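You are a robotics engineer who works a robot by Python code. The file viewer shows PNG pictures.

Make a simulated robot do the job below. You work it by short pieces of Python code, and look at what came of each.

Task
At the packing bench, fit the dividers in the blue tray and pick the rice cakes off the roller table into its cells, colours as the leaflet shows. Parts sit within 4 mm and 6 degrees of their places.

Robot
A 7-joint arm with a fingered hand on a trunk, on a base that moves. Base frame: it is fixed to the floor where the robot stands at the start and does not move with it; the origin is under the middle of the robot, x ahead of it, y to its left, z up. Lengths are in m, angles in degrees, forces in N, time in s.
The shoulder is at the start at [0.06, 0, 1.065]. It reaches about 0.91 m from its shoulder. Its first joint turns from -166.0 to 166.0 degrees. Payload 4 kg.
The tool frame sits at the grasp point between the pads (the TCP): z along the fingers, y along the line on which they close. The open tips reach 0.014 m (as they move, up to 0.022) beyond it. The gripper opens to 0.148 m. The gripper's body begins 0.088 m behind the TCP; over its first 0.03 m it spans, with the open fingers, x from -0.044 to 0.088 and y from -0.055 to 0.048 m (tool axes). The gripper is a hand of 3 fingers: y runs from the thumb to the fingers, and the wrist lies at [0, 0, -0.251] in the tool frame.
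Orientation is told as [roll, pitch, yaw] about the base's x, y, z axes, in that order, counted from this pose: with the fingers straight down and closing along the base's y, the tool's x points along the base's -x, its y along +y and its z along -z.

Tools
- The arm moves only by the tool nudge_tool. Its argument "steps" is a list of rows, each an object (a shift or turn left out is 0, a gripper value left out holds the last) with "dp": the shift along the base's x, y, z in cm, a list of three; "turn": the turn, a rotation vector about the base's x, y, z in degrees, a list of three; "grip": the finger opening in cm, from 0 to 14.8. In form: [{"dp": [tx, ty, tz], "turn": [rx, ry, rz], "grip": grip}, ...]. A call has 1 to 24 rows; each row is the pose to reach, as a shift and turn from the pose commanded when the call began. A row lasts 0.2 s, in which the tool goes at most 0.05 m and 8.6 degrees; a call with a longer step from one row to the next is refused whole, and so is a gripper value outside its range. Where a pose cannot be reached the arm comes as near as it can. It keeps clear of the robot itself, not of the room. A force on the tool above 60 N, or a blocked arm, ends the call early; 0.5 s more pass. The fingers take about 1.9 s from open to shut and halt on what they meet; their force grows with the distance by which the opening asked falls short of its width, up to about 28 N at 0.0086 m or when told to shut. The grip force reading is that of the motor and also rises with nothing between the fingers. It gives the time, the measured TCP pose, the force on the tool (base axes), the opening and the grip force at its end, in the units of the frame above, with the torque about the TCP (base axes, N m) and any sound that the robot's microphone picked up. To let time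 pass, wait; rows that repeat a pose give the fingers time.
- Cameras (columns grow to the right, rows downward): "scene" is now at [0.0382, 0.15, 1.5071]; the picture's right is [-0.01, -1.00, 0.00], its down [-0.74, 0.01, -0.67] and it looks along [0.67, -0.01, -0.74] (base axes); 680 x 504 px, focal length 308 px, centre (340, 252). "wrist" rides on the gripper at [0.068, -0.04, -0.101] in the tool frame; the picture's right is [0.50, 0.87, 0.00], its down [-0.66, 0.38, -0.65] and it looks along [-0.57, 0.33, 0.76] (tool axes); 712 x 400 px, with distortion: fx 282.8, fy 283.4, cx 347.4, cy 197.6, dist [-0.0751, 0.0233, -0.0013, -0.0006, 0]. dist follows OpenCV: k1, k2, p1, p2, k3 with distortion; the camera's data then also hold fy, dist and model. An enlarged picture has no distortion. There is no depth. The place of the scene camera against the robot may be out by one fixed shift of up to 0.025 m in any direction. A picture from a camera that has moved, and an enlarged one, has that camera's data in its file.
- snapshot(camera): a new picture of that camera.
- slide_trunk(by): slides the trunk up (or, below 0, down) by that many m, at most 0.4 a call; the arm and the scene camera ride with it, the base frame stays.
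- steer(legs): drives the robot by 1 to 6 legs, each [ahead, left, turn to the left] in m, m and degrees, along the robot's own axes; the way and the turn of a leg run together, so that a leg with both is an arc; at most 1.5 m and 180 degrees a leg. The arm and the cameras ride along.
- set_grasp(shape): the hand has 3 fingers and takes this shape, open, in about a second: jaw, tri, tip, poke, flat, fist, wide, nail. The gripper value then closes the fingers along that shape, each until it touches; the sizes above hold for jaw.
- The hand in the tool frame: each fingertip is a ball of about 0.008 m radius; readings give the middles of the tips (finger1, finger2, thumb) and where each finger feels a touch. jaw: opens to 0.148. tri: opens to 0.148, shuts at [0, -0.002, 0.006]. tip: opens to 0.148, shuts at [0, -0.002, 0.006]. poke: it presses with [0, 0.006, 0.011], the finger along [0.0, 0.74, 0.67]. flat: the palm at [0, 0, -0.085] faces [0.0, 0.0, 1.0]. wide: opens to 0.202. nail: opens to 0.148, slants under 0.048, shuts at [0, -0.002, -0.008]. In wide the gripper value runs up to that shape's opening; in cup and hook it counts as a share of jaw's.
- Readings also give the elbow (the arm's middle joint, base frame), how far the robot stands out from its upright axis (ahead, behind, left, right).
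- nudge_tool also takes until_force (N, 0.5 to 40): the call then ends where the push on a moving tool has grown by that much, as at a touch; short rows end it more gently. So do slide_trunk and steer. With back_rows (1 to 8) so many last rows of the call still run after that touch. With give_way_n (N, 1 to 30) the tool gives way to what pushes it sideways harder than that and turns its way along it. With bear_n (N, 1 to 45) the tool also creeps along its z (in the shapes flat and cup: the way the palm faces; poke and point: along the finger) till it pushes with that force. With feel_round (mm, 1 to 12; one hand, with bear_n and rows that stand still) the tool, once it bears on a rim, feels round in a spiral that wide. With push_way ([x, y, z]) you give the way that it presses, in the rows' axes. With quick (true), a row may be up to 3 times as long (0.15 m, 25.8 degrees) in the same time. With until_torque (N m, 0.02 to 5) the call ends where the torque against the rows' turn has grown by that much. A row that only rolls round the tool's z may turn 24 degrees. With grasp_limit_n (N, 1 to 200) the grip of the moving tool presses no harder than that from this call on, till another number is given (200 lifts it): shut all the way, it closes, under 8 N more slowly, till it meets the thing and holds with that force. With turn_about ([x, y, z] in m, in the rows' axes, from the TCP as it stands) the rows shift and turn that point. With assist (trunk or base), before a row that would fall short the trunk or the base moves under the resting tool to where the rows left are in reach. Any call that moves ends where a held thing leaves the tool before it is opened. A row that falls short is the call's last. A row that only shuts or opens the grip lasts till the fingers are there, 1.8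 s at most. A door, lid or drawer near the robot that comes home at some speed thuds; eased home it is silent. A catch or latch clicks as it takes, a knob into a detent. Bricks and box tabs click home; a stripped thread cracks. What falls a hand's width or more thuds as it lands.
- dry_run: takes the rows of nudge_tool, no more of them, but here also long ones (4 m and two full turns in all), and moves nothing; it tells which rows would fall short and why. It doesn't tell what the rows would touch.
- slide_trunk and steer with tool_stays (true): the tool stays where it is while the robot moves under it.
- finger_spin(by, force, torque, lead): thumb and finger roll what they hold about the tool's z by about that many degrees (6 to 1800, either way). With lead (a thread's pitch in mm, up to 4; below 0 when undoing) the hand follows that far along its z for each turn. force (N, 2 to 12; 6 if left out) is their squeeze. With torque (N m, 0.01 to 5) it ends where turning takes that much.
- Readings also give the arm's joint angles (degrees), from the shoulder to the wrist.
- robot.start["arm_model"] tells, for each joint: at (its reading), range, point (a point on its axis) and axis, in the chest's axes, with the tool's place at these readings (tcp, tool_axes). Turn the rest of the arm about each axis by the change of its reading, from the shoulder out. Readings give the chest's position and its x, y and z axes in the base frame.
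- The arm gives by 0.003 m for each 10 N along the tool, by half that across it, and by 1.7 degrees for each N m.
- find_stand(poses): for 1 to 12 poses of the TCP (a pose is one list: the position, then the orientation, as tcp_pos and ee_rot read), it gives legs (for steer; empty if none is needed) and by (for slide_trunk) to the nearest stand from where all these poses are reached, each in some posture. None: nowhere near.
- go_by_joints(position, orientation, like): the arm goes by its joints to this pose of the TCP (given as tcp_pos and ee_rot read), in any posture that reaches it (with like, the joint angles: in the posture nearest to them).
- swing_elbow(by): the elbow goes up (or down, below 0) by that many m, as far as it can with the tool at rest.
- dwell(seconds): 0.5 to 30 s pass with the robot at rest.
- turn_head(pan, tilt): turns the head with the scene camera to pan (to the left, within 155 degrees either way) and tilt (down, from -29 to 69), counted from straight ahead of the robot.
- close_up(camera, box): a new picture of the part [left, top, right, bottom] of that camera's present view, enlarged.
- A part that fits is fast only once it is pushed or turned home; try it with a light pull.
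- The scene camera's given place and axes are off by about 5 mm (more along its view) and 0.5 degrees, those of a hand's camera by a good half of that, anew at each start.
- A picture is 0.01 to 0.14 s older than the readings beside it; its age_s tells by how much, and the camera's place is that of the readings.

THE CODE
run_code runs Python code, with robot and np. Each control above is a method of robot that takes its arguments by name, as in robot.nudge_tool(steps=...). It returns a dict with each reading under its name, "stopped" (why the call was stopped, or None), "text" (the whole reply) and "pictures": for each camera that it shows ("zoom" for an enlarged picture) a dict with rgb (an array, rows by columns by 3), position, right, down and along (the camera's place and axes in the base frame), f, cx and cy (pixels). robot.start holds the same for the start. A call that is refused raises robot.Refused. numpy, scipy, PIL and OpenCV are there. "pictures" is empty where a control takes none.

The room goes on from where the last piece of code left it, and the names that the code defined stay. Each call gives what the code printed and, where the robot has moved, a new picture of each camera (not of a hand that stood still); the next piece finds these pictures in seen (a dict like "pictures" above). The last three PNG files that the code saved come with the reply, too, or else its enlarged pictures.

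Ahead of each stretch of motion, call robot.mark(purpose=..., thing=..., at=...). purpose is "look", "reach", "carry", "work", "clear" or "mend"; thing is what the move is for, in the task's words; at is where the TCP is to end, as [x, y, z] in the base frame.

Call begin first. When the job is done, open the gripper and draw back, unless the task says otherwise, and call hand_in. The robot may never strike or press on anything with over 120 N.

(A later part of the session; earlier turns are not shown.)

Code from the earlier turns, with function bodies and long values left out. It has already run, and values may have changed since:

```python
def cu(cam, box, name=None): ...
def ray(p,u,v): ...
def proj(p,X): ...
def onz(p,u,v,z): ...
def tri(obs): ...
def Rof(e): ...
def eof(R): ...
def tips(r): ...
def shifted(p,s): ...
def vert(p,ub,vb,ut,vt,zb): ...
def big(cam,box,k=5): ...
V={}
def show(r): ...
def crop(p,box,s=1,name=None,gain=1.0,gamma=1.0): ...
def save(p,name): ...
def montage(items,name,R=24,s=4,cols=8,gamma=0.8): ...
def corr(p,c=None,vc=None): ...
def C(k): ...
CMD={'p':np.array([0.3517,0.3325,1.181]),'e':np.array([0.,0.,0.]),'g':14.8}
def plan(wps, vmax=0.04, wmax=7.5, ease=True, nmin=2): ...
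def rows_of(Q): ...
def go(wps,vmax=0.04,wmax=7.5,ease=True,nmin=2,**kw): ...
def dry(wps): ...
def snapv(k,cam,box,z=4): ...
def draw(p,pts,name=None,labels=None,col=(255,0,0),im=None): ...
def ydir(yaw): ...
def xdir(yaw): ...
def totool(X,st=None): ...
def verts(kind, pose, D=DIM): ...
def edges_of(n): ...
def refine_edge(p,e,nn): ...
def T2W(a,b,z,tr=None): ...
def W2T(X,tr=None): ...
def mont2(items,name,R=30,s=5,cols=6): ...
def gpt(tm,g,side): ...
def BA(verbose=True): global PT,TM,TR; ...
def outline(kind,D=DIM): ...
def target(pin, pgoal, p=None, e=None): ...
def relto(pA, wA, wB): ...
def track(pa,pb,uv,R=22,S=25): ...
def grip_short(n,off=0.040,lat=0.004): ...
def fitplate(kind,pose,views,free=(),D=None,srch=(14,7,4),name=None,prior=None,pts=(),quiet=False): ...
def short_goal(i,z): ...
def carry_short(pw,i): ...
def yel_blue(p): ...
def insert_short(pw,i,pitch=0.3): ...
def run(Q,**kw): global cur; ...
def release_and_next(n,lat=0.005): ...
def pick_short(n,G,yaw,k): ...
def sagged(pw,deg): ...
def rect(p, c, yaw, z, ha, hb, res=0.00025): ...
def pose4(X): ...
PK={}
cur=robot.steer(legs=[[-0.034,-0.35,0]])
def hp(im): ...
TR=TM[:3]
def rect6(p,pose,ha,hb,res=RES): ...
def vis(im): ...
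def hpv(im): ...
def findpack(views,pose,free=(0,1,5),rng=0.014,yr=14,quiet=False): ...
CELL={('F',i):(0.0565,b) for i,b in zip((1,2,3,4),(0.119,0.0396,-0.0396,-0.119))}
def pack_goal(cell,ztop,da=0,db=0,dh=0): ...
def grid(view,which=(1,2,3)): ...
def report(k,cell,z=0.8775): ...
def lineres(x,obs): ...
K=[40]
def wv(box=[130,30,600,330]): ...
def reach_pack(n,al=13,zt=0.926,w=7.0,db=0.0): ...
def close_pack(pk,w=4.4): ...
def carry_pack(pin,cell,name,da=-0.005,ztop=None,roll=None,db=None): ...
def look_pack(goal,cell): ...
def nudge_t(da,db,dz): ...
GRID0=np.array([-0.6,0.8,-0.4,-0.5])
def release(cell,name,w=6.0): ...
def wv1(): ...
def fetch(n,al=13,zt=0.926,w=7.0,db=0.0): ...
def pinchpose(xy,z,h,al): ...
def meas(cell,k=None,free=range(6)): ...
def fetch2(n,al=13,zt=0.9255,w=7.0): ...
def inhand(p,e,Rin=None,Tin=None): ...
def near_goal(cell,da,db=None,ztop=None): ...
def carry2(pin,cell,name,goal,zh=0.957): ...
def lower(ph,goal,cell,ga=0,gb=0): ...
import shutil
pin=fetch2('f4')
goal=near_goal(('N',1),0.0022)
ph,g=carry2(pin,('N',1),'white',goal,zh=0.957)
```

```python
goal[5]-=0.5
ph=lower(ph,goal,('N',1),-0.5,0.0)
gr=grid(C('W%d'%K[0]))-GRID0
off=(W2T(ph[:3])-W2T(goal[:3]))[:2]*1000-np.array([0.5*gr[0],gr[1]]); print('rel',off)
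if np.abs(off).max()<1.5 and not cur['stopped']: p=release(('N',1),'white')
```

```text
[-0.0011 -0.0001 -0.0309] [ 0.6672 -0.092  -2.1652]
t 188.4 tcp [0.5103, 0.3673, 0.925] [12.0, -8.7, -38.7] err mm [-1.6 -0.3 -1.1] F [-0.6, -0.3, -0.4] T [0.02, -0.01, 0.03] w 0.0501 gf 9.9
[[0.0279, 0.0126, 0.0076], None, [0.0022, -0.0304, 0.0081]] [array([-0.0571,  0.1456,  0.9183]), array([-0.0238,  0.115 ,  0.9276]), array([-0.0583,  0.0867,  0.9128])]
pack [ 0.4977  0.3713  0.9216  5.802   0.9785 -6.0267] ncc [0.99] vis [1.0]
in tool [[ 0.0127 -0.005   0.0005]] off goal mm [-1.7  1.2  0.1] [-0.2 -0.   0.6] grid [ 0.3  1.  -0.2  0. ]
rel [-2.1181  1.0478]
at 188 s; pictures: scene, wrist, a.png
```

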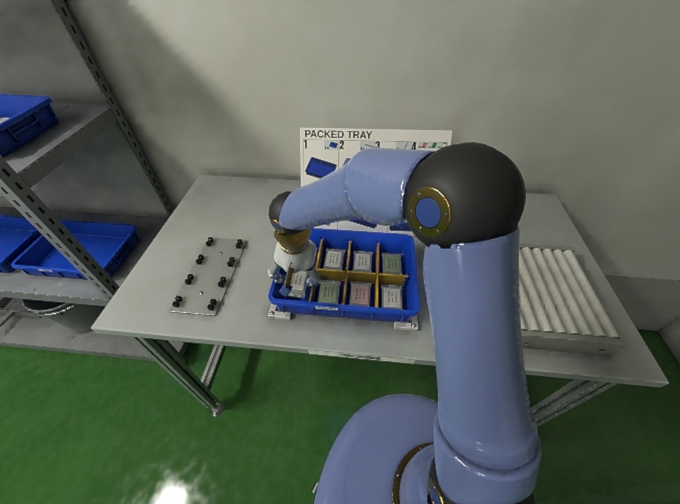

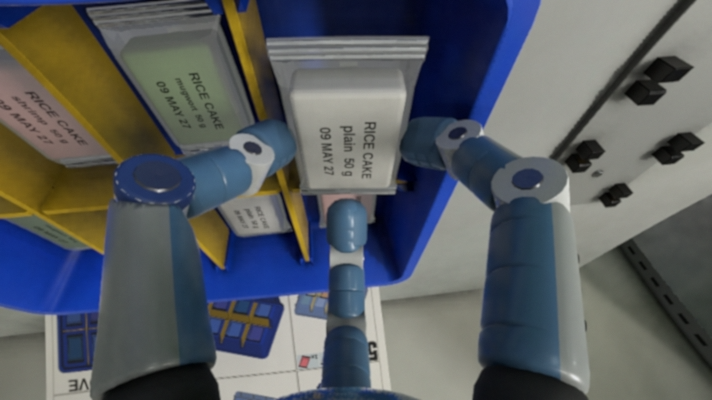

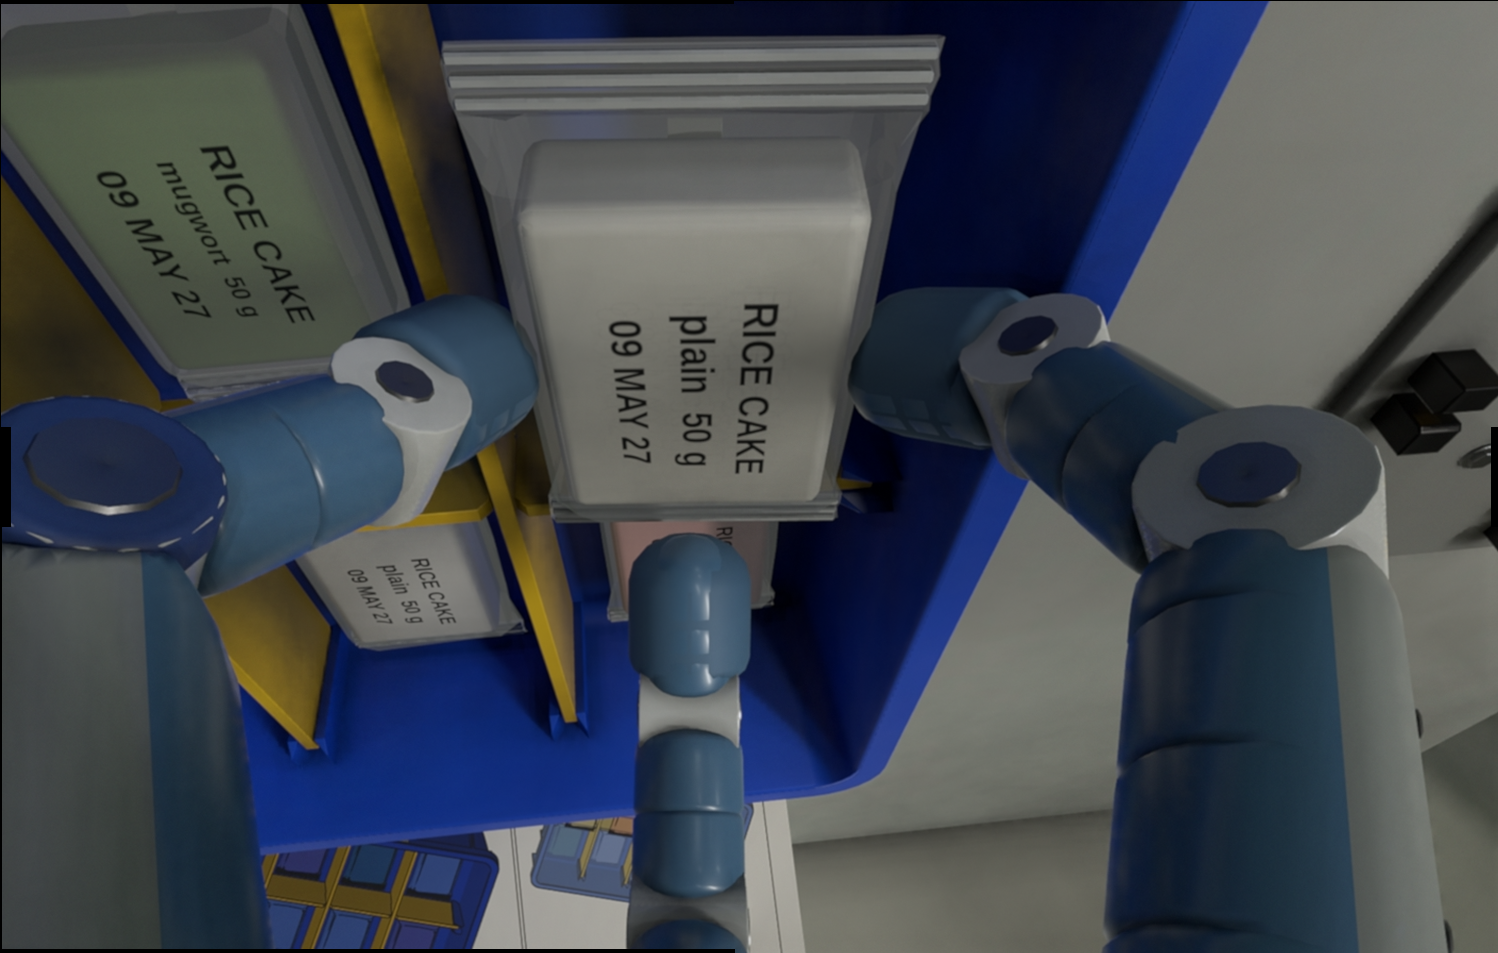

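```python
nudge_t(0.0011,-0.0008,0.0)
ph=look_pack(goal,('N',1))
gr=grid(C('W%d'%K[0]))-GRID0
off=(W2T(ph[:3])-W2T(goal[:3]))[:2]*1000-np.array([0.5*gr[0],gr[1]]); print('rel',off)
if np.abs(off).max()<1.6 and not cur['stopped']: p=release(('N',1),'white')
```

```text
t 189.1 tcp [0.512, 0.3652, 0.9251] [12.1, -8.7, -38.7] err mm [-0.9 -1.5 -1. ] F [0.8, 0.0, -0.7] T [0.03, 0.01, -0.04] w 0.0501 gf 9.9
[[0.0285, 0.0124, 0.0082], None, [0.0023, -0.0295, 0.0081]] [array([-0.0552,  0.1437,  0.9184]), array([-0.0219,  0.1131,  0.9277]), array([-0.0564,  0.0848,  0.9128])]
pack [ 0.5002  0.3693  0.9217  5.7694  0.9777 -6.1679] ncc [0.99] vis [1.0]
in tool [[ 0.0122 -0.0044  0.0007]] off goal mm [ 1.  -0.4  0.2] [-0.2 -0.   0.5] grid [ 1.6  0.5 -0.8  0. ]
rel [-0.111  -0.1479]
t 190.3 tcp [0.512, 0.3654, 0.9249] [12.1, -8.7, -38.7] err mm [-0.9 -1.3 -1.2] F [0.7, -0.7, 0.0] T [-0.01, 0.0, -0.02] w 0.0597 gf 0.0
[[0.0333, 0.0188, 0.0057], [-0.0317, 0.0174, 0.0061], [0.0001, -0.0383, 0.006]] None []
pack [ 0.4977  0.3717  0.8773  0.2248  0.1146 -6.3387] ncc [0.99] vis [1.0]
landed off mm [ 0.5 -1. ] z 0.8773 deg [ 0.2  0.1 -0.2] grid [ 2.2 -0.1 -0.3  0.5]
at 190 s; pictures: scene, wrist, a.png, b.png
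```

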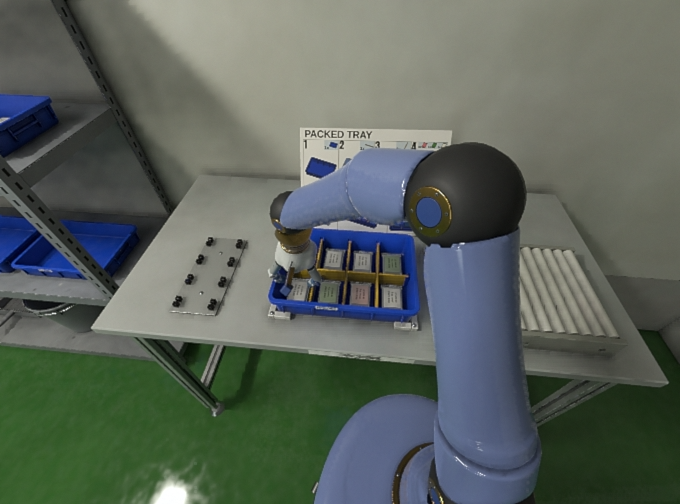

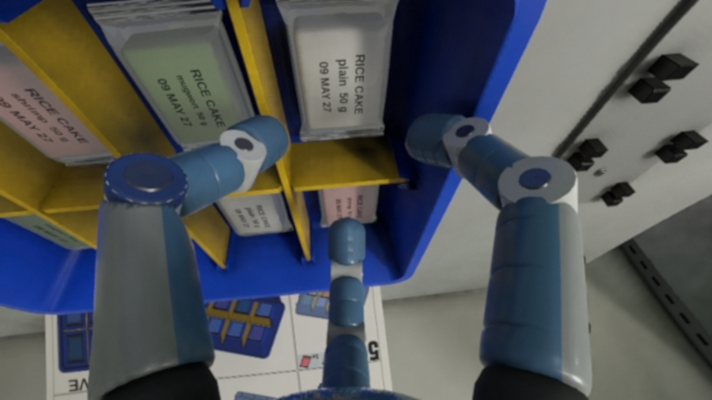

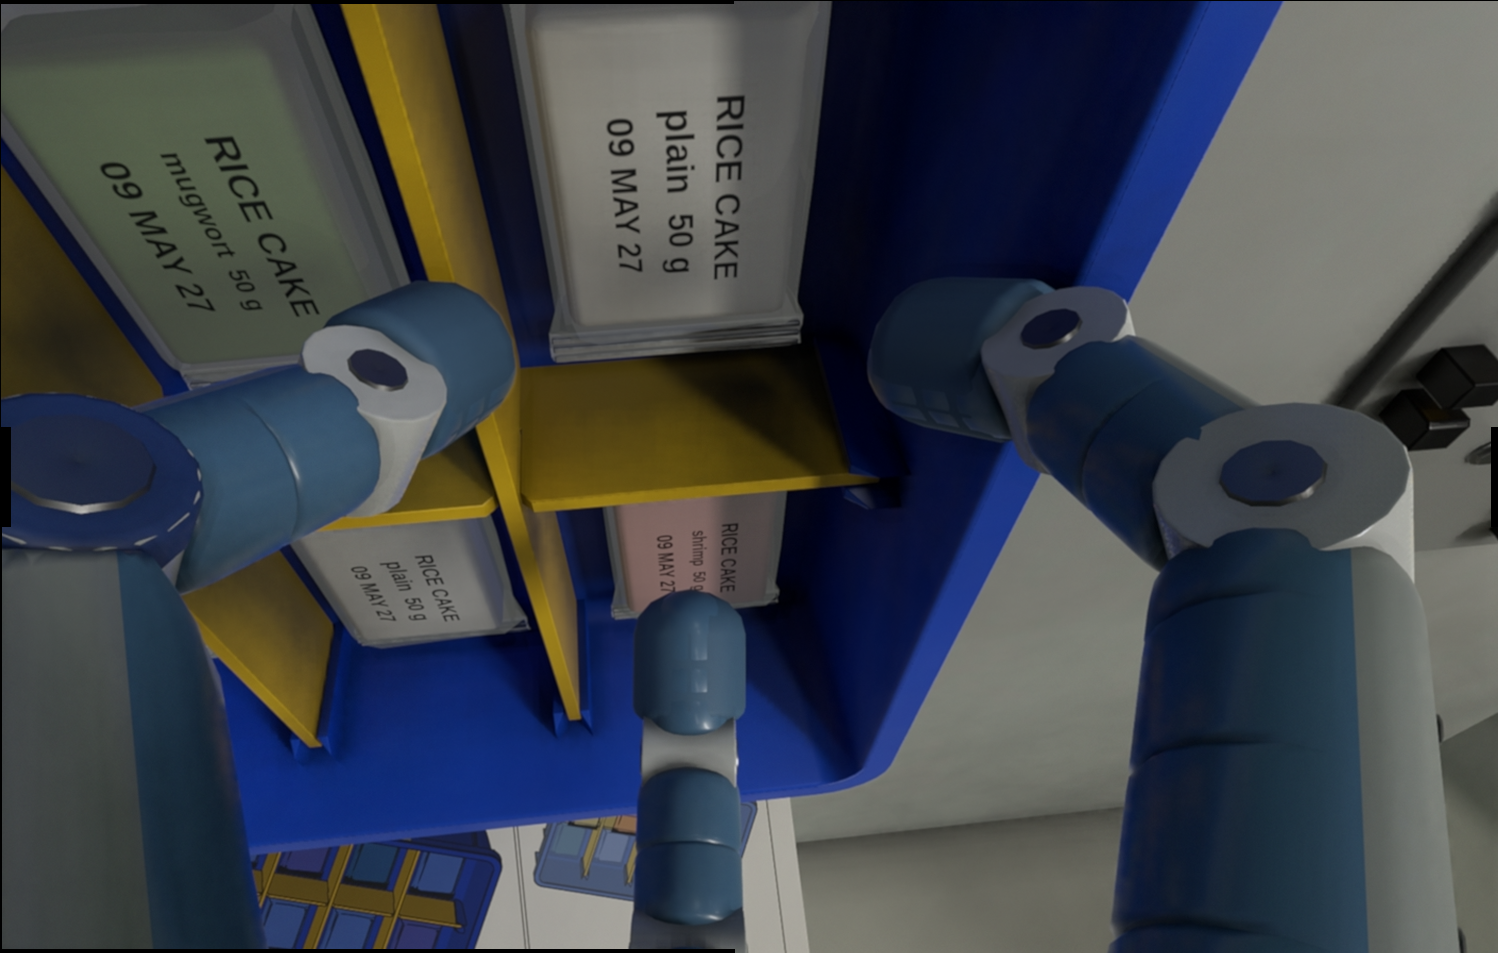

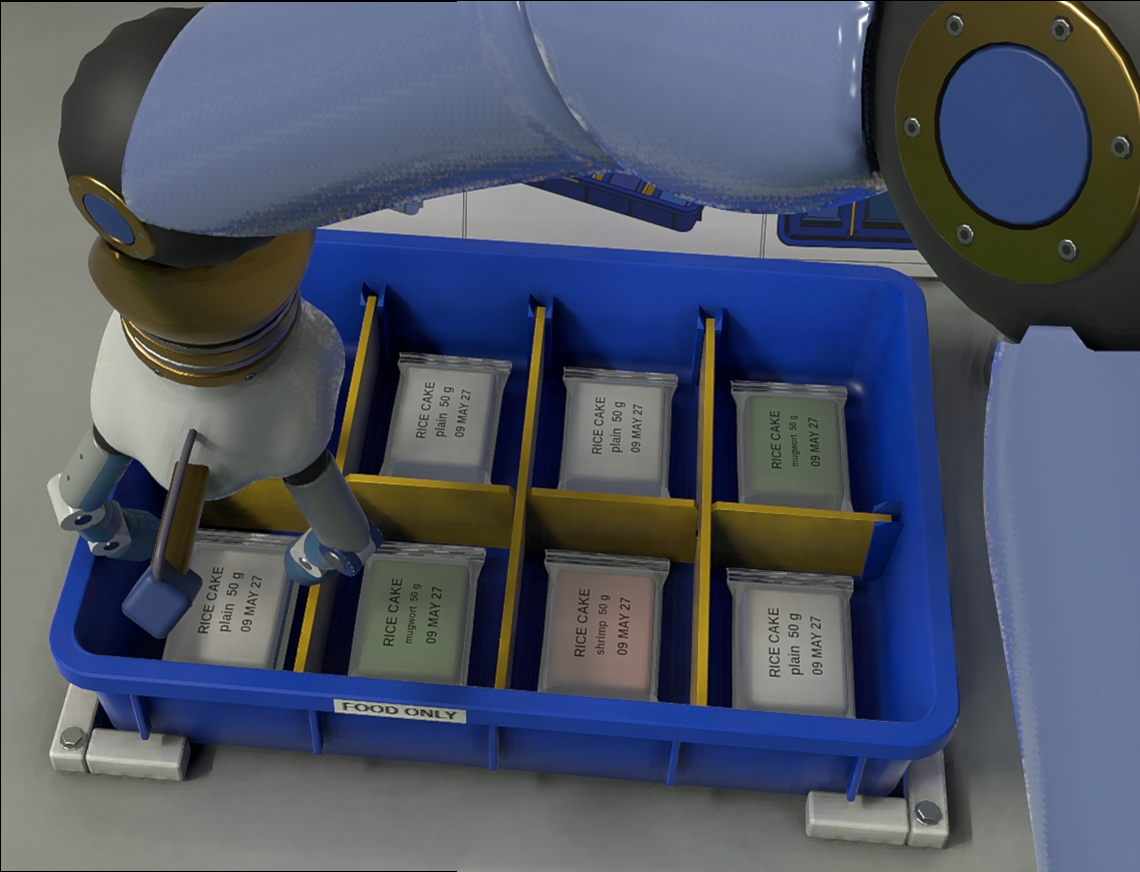

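```python
ks='S%d'%K[0]
for cell in [('N',1),('N',2),('N',3),('N',4)]: report(ks,cell,0.877)
from PIL import Image
im=V['Sx']['rgb']; crop_=im[35:265,760:1090]
Image.fromarray(crop_).resize((1320,920),Image.BICUBIC).save('a.png')
print([k for k in V.keys()])
```

```text
pack [ 0.4963  0.3712  0.877   0.      0.     -6.2541] ncc [0.98] vis [0.99]
('N', 1) S77 off mm [-0.9 -1.6] deg -0.1
pack [ 0.4896  0.2943  0.877   0.      0.     -5.0686] ncc [0.98] vis [1.0]
('N', 2) S77 off mm [0.7 0.6] deg 1.1
pack [ 0.4834  0.2151  0.877   0.      0.     -6.2261] ncc [0.98] vis [0.98]
('N', 3) S77 off mm [3.1 0.5] deg -0.1
pack [ 0.4731  0.1362  0.877   0.      0.     -5.4602] ncc [0.99] vis [1.0]
('N', 4) S77 off mm [1.2 0.3] deg 0.7
['S0', 'W0', 'S1', 'W1', 'SH1', 'W2', 'S2', 'W3', 'S3', 'W4', 'S4', 'W5', 'S5', 'W6', 'S6', 'S6b', 'W7', 'S7', 'W8', 'S8', 'W9', 'S9', 'W10', 'W11', 'S11', 'W12', 'S12', 'W13', 'S13', 'W14', 'W15', 'W16', 'S16', 'W17', 'S17', 'W18', 'W19', 'S19', 'W20', 'S20', 'Wz', 'W21', 'W22', 'W23', 'S23', 'S24', 'W24', 'S24t', 'W25', 'W26', 'W27', 'W28', 'W29', 'W30', 'S30', 'W31', 'W32', 'S32', 'W41', 'W42', 'W43', 'S41', 'W44', 'W45', 'S45', 'W46', 'Sx', 'W47', 'W48', 'W49', 'S49', 'W50', 'W51', 'W52', 'W53', 'S53', 'W54', 'W55', 'W56', 'W57', 'W58', 'S58', 'W59', 'W60', 'W61', 'W62', 'W63', 'W64', 'W65', 'W66', 'W67', 'W68', 'S68', 'W69', 'W70', 'W71', 'W72', 'S72', 'Sr', 'W73', 'W74', 'W75', 'W76', 'W77', 'S77']
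at 190 s; pictures: a.png
```

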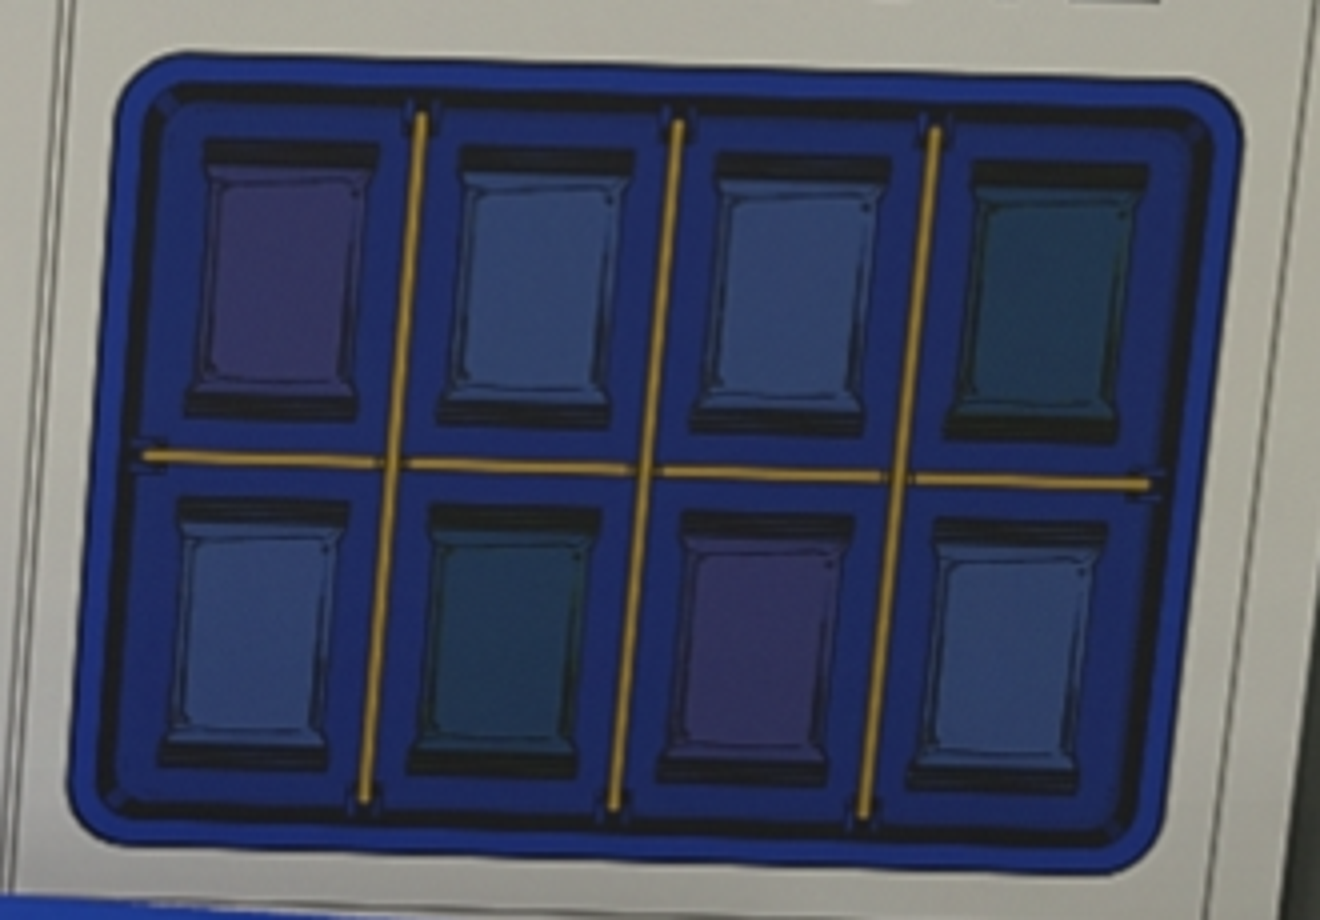

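```python
c59=C('W59')
for nm,uv,z in [('far top edge',(470,451),0.876),('near top edge',(475,150),0.876),('far crimp',(476,484),0.8665),('divider near edge',(470,612),0.8957)]:
    try: print(nm,W2T(onz(c59,*uv,z)))
    except Exception as ex: print(nm,W2T(onz(c59,uv,z)))
E=np.array([0,0,TR[2]-30.0]); H=T2W(-0.018,-0.0375,0.958)
robot.mark(purpose='mend',thing='pink rice cake',at=T2W(-0.014,-0.0375,0.888).tolist())
p0=CMD['p'].copy(); e0=CMD['e'].copy()
Q=plan([(p0+[0,-0.002,0.022],e0,None),(p0*0.7+H*0.3+[0,0,0.025],e0*0.7+E*0.3,None),(H,E,None)],vmax=0.04); run(Q)
cur=robot.set_grasp(shape='poke'); print(cur['text'])
k=wv([0,0,712,400]) if False else wv(); save(V[k],'a.png')
```

```text
far top edge [-0.0279 -0.0391  0.876 ]
near top edge [-0.0818 -0.0384  0.876 ]
far crimp [-0.0103 -0.038   0.8665]
divider near edge [-0.0042 -0.0388  0.8957]
t 192.2 tcp [0.5209, 0.2107, 0.9585] [0.3, 0.1, -36.1] err mm [ 2.1 -2.3  0.5] F [0.4, 0.0, 0.5] T [0.0, -0.01, -0.01] w 0.0602 gf 0.0
time_s: 193.8
tcp_pos: [0.5204, 0.2108, 0.9588]
ee_rot: [0.3, 0.0, -36.1]
force: [0.1, -0.8, 0.0]
torque: [-0.01, 0.01, -0.01]
width: 0.0001
grip_force: 0.1
shape: poke
fingertips: [[0.0158, 0.0085, -0.0311], [-0.0144, 0.008, -0.0289], [-0.0002, 0.0007, 0.0062]]
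joint angles: [10.1, 25.8, 29.7, 100.5, -14.8, 57.5, -28.4]
elbow: [0.2529, 0.0943, 1.3525]
trunk travel left (down, up): [-0.499, 0.091]
robot x, y, heading: [0.0142, 0.1073, 0.5]
stands out: [0.582, 0.3, 0.329, 0.294]
chest position: [0.0165, 0.1061, 1.0637]
chest axes: [[1.0, 0.0064, -0.0001], [-0.0064, 1.0, -0.0001], [0.0001, 0.0001, 1.0]]
head pan, tilt: [-0.6, 47.7]
at 194 s; pictures: scene, wrist, a.png
```

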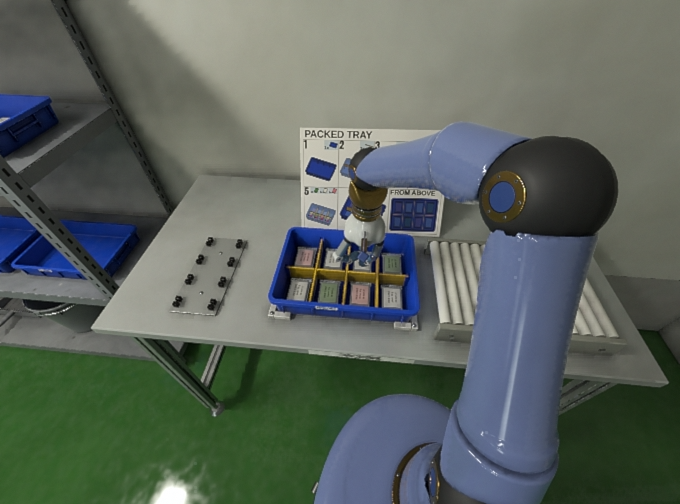

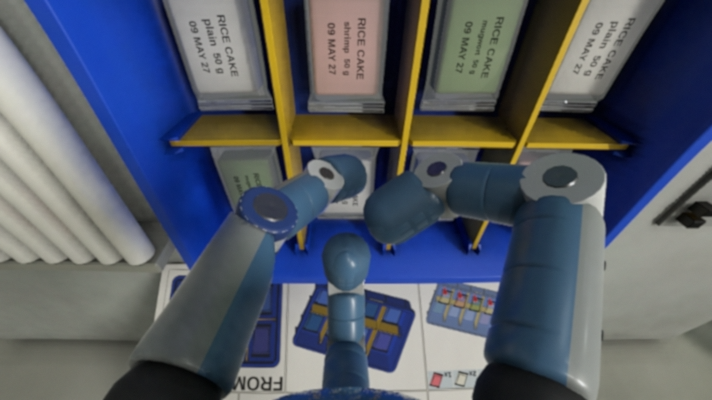

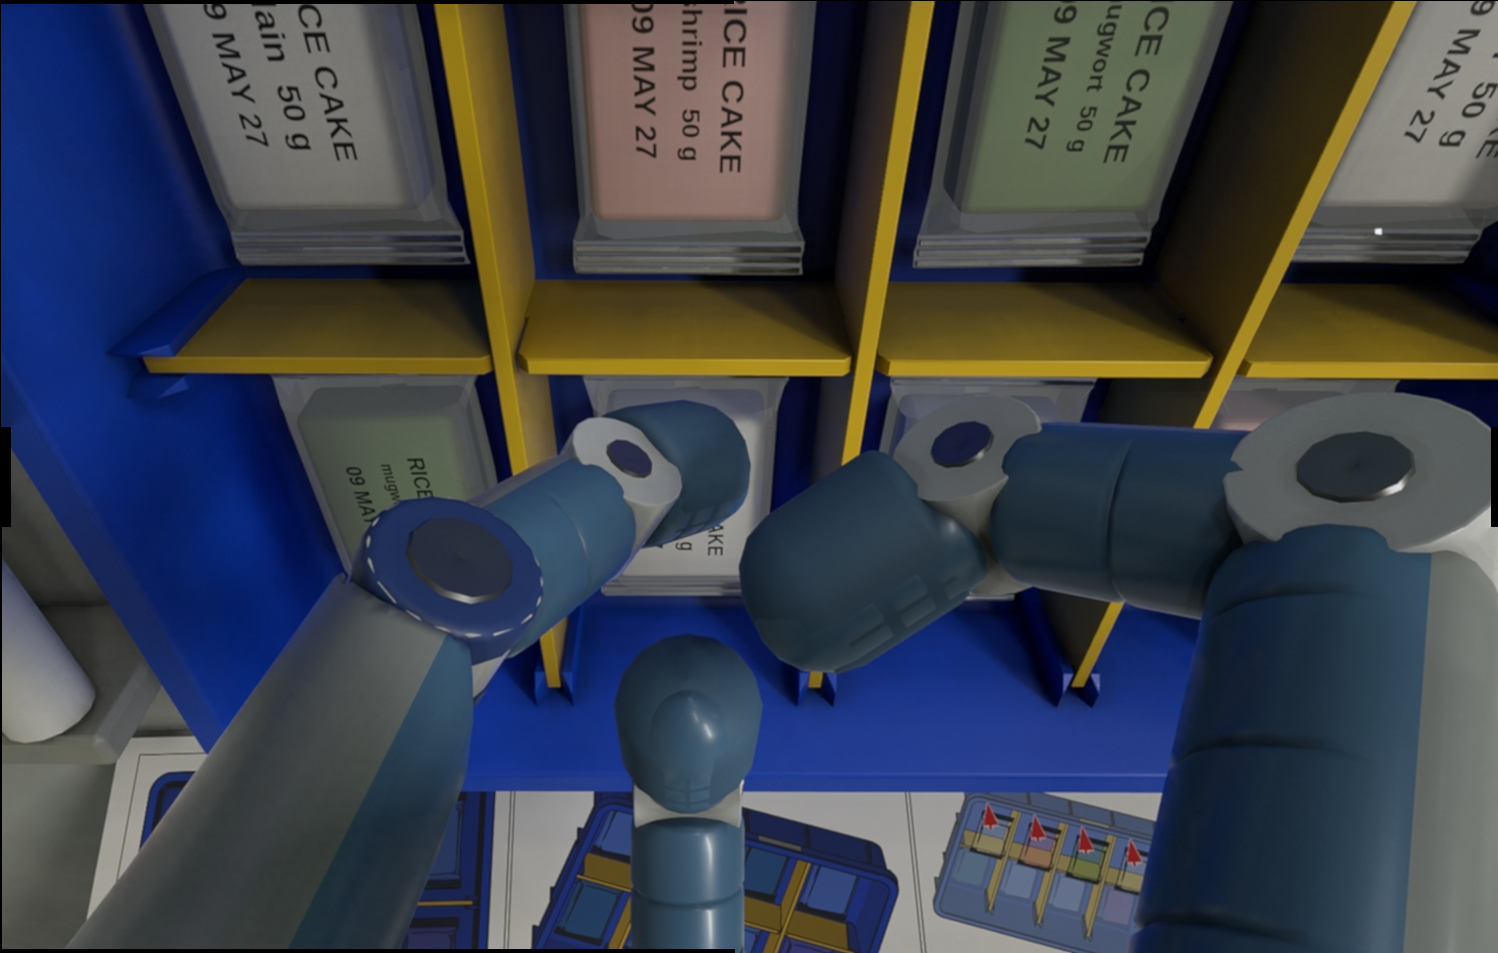

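```python
cv=C(k); Rt=Rof(cur['ee_rot']); pt=np.array(cur['tcp_pos'])
def toolray(uv):
    o=np.array(cv['position']); d=np.array(cv['along'])+np.array(cv['right'])*(uv[0]-cv['cx'])/cv['f']+np.array(cv['down'])*(uv[1]-cv['cy'])/cv['f']
    return Rt.T@(o-pt),Rt.T@d
def onplane(uv,n,off):
    o,d=toolray(uv); t=(off-o@n)/(d@n); return o+t*d,t
n1=np.array([0.5,-0.866,0]); r1=np.array([0.866,0.5,0]); nt=np.array([1.,0,0]); rt=np.array([0,-1.,0])
for nm,uv,n,r,rad in [('f1 distal joint',(962,443),n1,r1,78),('f1 middle joint',(1355,466),n1,r1,130),('th distal joint',(629,458),nt,rt,60),('th middle joint',(460,558),nt,rt,92)]:
    X,t=onplane(uv,n,0.009); print(nm,'r %.4f z %.4f'%(X@r,X[2]),'radius %.4f'%(rad*t/cv['f']))
snapv('Sp','scene',[320,215,410,315],6); save(V['Sp'],'a.png')
kb,pb=meas(('N',3),wv([130,0,600,300]),free=(0,1,5)); kb,pb=meas(('N',3),kb)
```

```text
f1 distal joint r 0.0402 z -0.0289 radius 0.0081
f1 middle joint r 0.0656 z -0.0498 radius 0.0098
th distal joint r 0.0119 z -0.0125 radius 0.0078
th middle joint r 0.0286 z -0.0408 radius 0.0090
pack [ 0.485   0.2162  0.8765  0.      0.     -6.1062] ncc [1.0] vis [1.0]
off mm [4.5 1.7] z 0.8765 deg [0. 0. 0.] grid [1.1 1.8 1.7 1.3]
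pack [ 0.485   0.2162  0.8768  0.4142  0.1453 -6.0512] ncc [1.0] vis [1.0]
off mm [4.5 1.7] z 0.8768 deg [0.4 0.1 0.1] grid [1.1 1.8 1.7 1.3]
at 194 s; pictures: a.png
```

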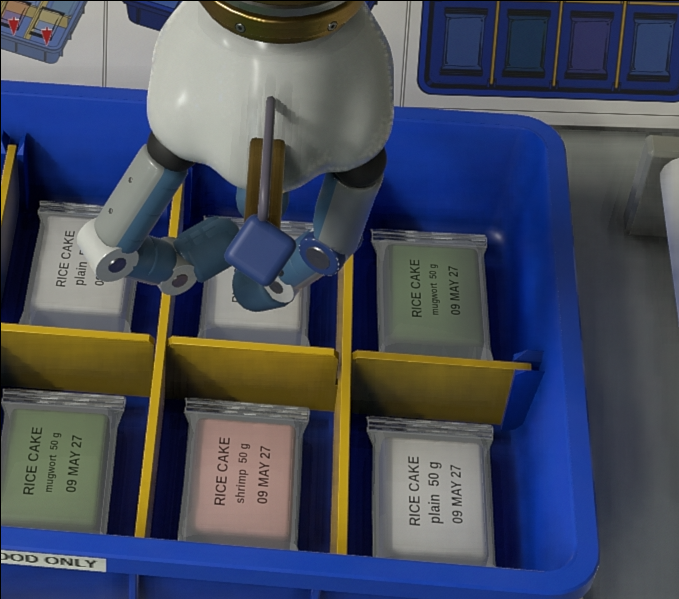

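```python
E=CMD['e'].copy(); CMD['g']=0.0
run([np.r_[T2W(a,-0.0365,z),E,0.0] for a,z in [(-0.019,0.942),(-0.019,0.920),(-0.018,0.905),(-0.0165,0.897)]])
print(cur['fingertips'],cur.get('touch'),[W2T(t) for t in tips(cur)])
kb,pb=meas(('N',3),wv([130,0,600,300]),free=(0,1,5)); save(V[kb],'a.png')
```

```text
t 195.1 tcp [0.5212, 0.2147, 0.8976] [0.0, 0.0, -36.2] err mm [0.8 0.9 0.6] F [0.5, -1.0, 0.0] T [-0.02, -0.03, 0.03] w 0.0001 gf 0.0
[[0.0152, 0.0094, -0.031], [-0.0163, 0.0097, -0.0325], [-0.0006, 0.0001, 0.0063]] None [array([-0.0243, -0.0198,  0.9286]), array([ 0.0031, -0.0353,  0.9301]), array([-0.0153, -0.0357,  0.8913])]
pack [ 0.4849  0.2161  0.8765  0.      0.     -6.208 ] ncc [0.99] vis [1.0]
off mm [4.5 1.6] z 0.8765 deg [ 0.   0.  -0.1] grid [ 1.  -2.7  1.4  1.1]
at 195 s; pictures: scene, wrist, a.png
```

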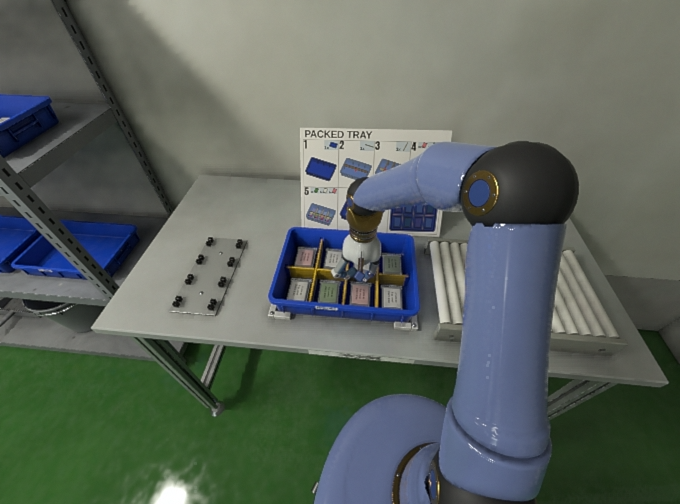

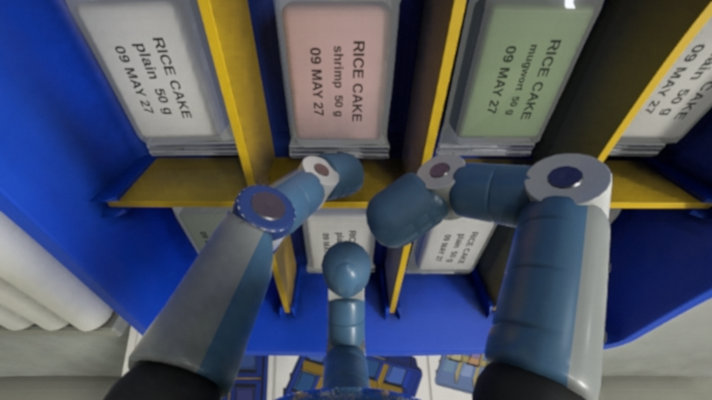

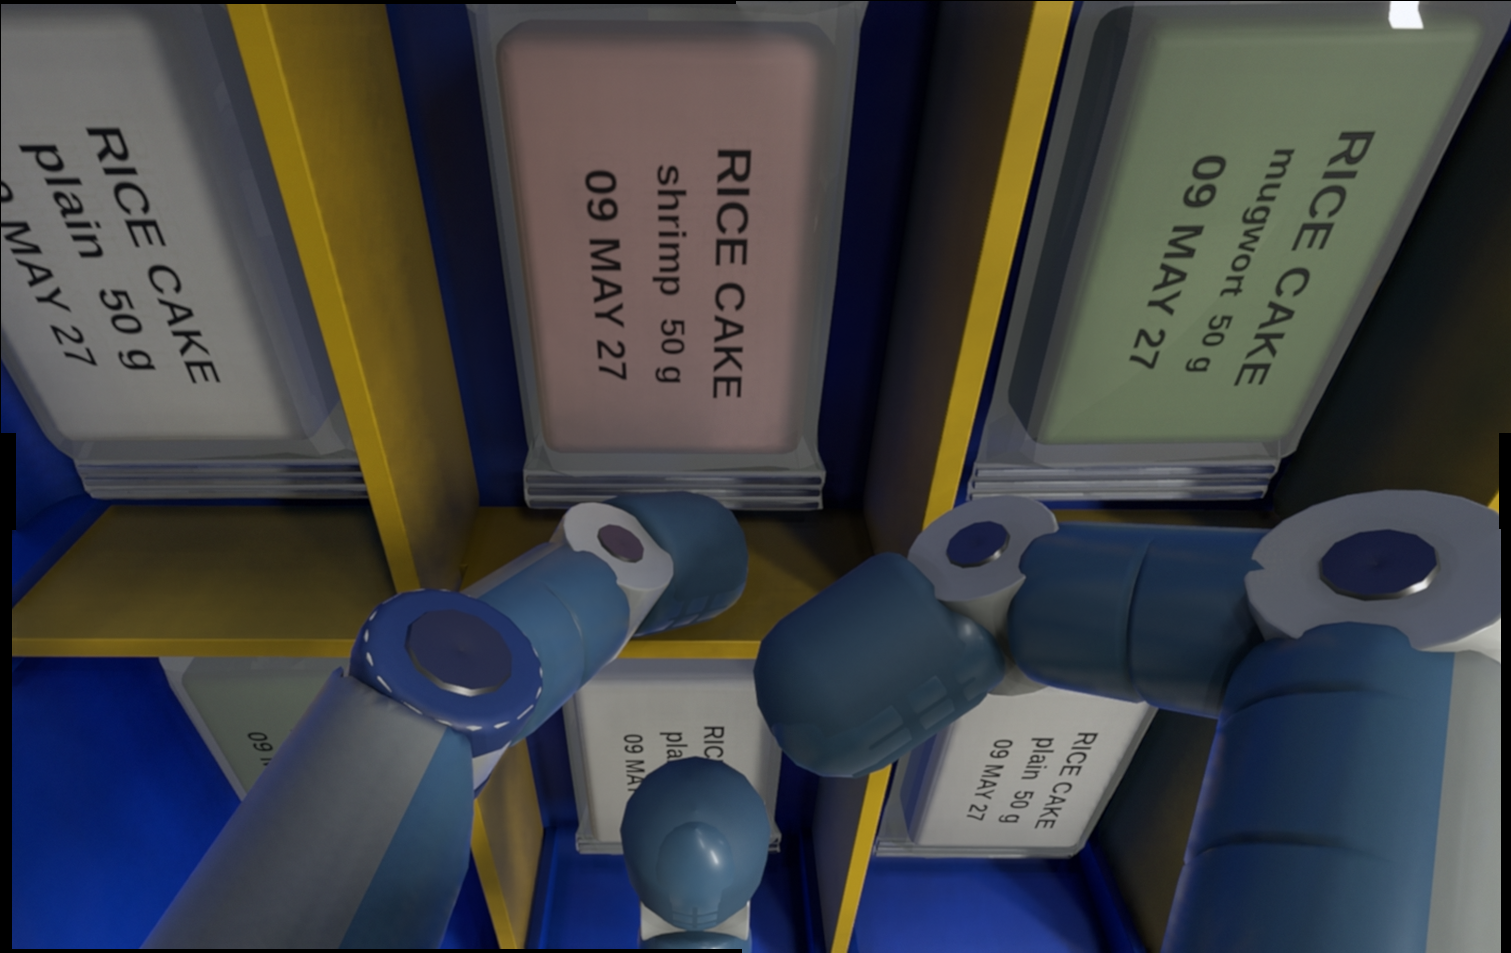

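```python
run([np.r_[T2W(a,-0.037,z),E,0.0] for a,z in [(-0.0145,0.8935),(-0.0138,0.890),(-0.0138,0.8868)]],until_force=2.5)
print(cur.get('touch'),W2T(tips(cur)[2]))
kb,pb=meas(('N',3),wv([130,0,600,300]),free=(0,1,5)); save(V[kb],'a.png')
```

```text
t 196.0 tcp [0.5229, 0.2121, 0.8874] [0.1, 0.0, -36.2] err mm [-0.2 -0.9  0.6] F [1.3, -0.1, 0.0] T [-0.01, -0.01, -0.02] w 0.0001 gf 0.0
None [-0.0133 -0.0381  0.8811]
pack [ 0.4833  0.2145  0.8765  0.      0.     -6.1974] ncc [0.99] vis [1.0]
off mm [ 3.  -0.1] z 0.8765 deg [ 0.   0.  -0.1] grid [-0.7 -2.5  0.1 -0.5]
at 196 s; pictures: scene, wrist, a.png
```

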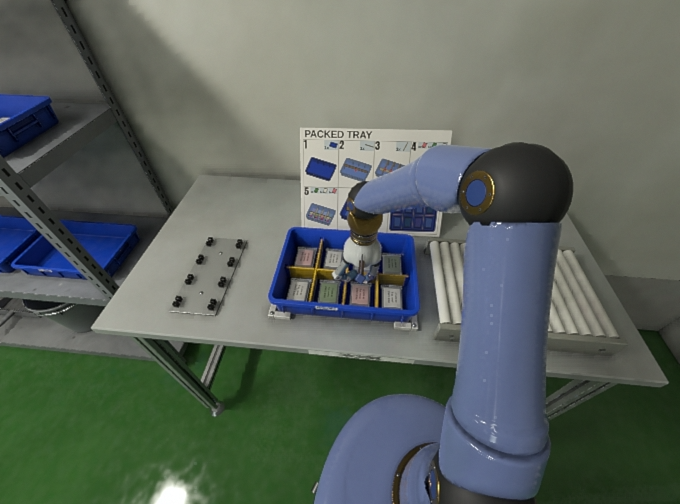

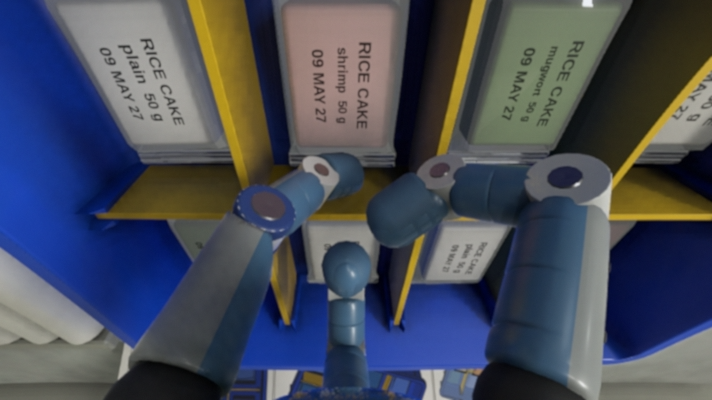

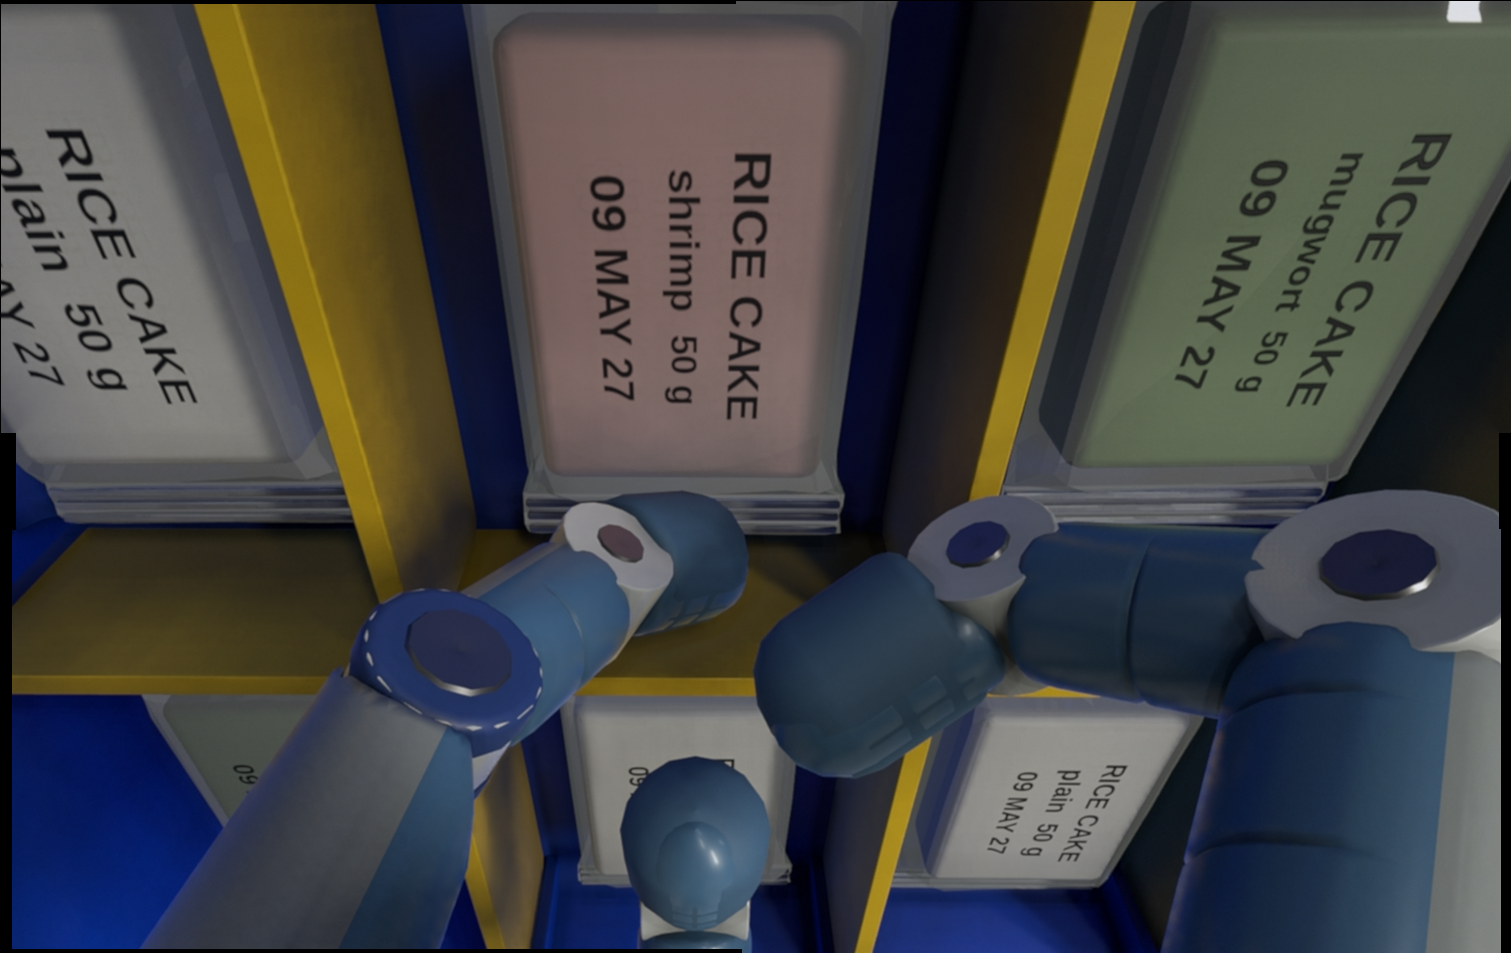

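```python
run([np.r_[T2W(a,-0.037,z),E,0.0] for a,z in [(-0.0163,0.886),(-0.0188,0.886)]],until_force=4)
print(cur.get('touch'),W2T(tips(cur)[2]))
kb,pb=meas(('N',3),wv([130,0,600,300]),free=(0,1,5)); save(V[kb],'a.png')
for cell in [('N',2),('N',4)]:
    q=findpack([C(kb)],pack_goal(cell,0.8765),free=(0,1,5),rng=0.006,yr=2,quiet=True); print(cell,np.round((W2T(q[:3])[:2]-CELL[cell])*1000,1))
snapv('Sy','scene',[260,190,450,335],6); report('Sy',('N',3),0.877)
```

```text
t 196.8 tcp [0.5191, 0.212, 0.8862] [0.1, -0.1, -36.2] err mm [ 1.  -1.5  0.2] F [1.8, 0.4, 0.7] T [0.01, -0.01, 0.01] w 0.0001 gf 0.1
[None, None, [0.0046, 0.0025, 0.0146]] [-0.0174 -0.0377  0.8806]
pack [ 0.4816  0.2151  0.8765  0.      0.     -5.7659] ncc [0.99] vis [1.0]
off mm [1.2 0.2] z 0.8765 deg [0.  0.  0.4] grid [ 0.6 -2.5  0.7 -0.5]
('N', 2) [1.4 0.8]
('N', 4) [ 1.6 -0.7]
pack [ 0.4812  0.2155  0.877   0.      0.     -5.7403] ncc [0.99] vis [0.98]
('N', 3) Sy off mm [0.8 0.6] deg 0.4
at 197 s; pictures: scene, wrist, a.png
```

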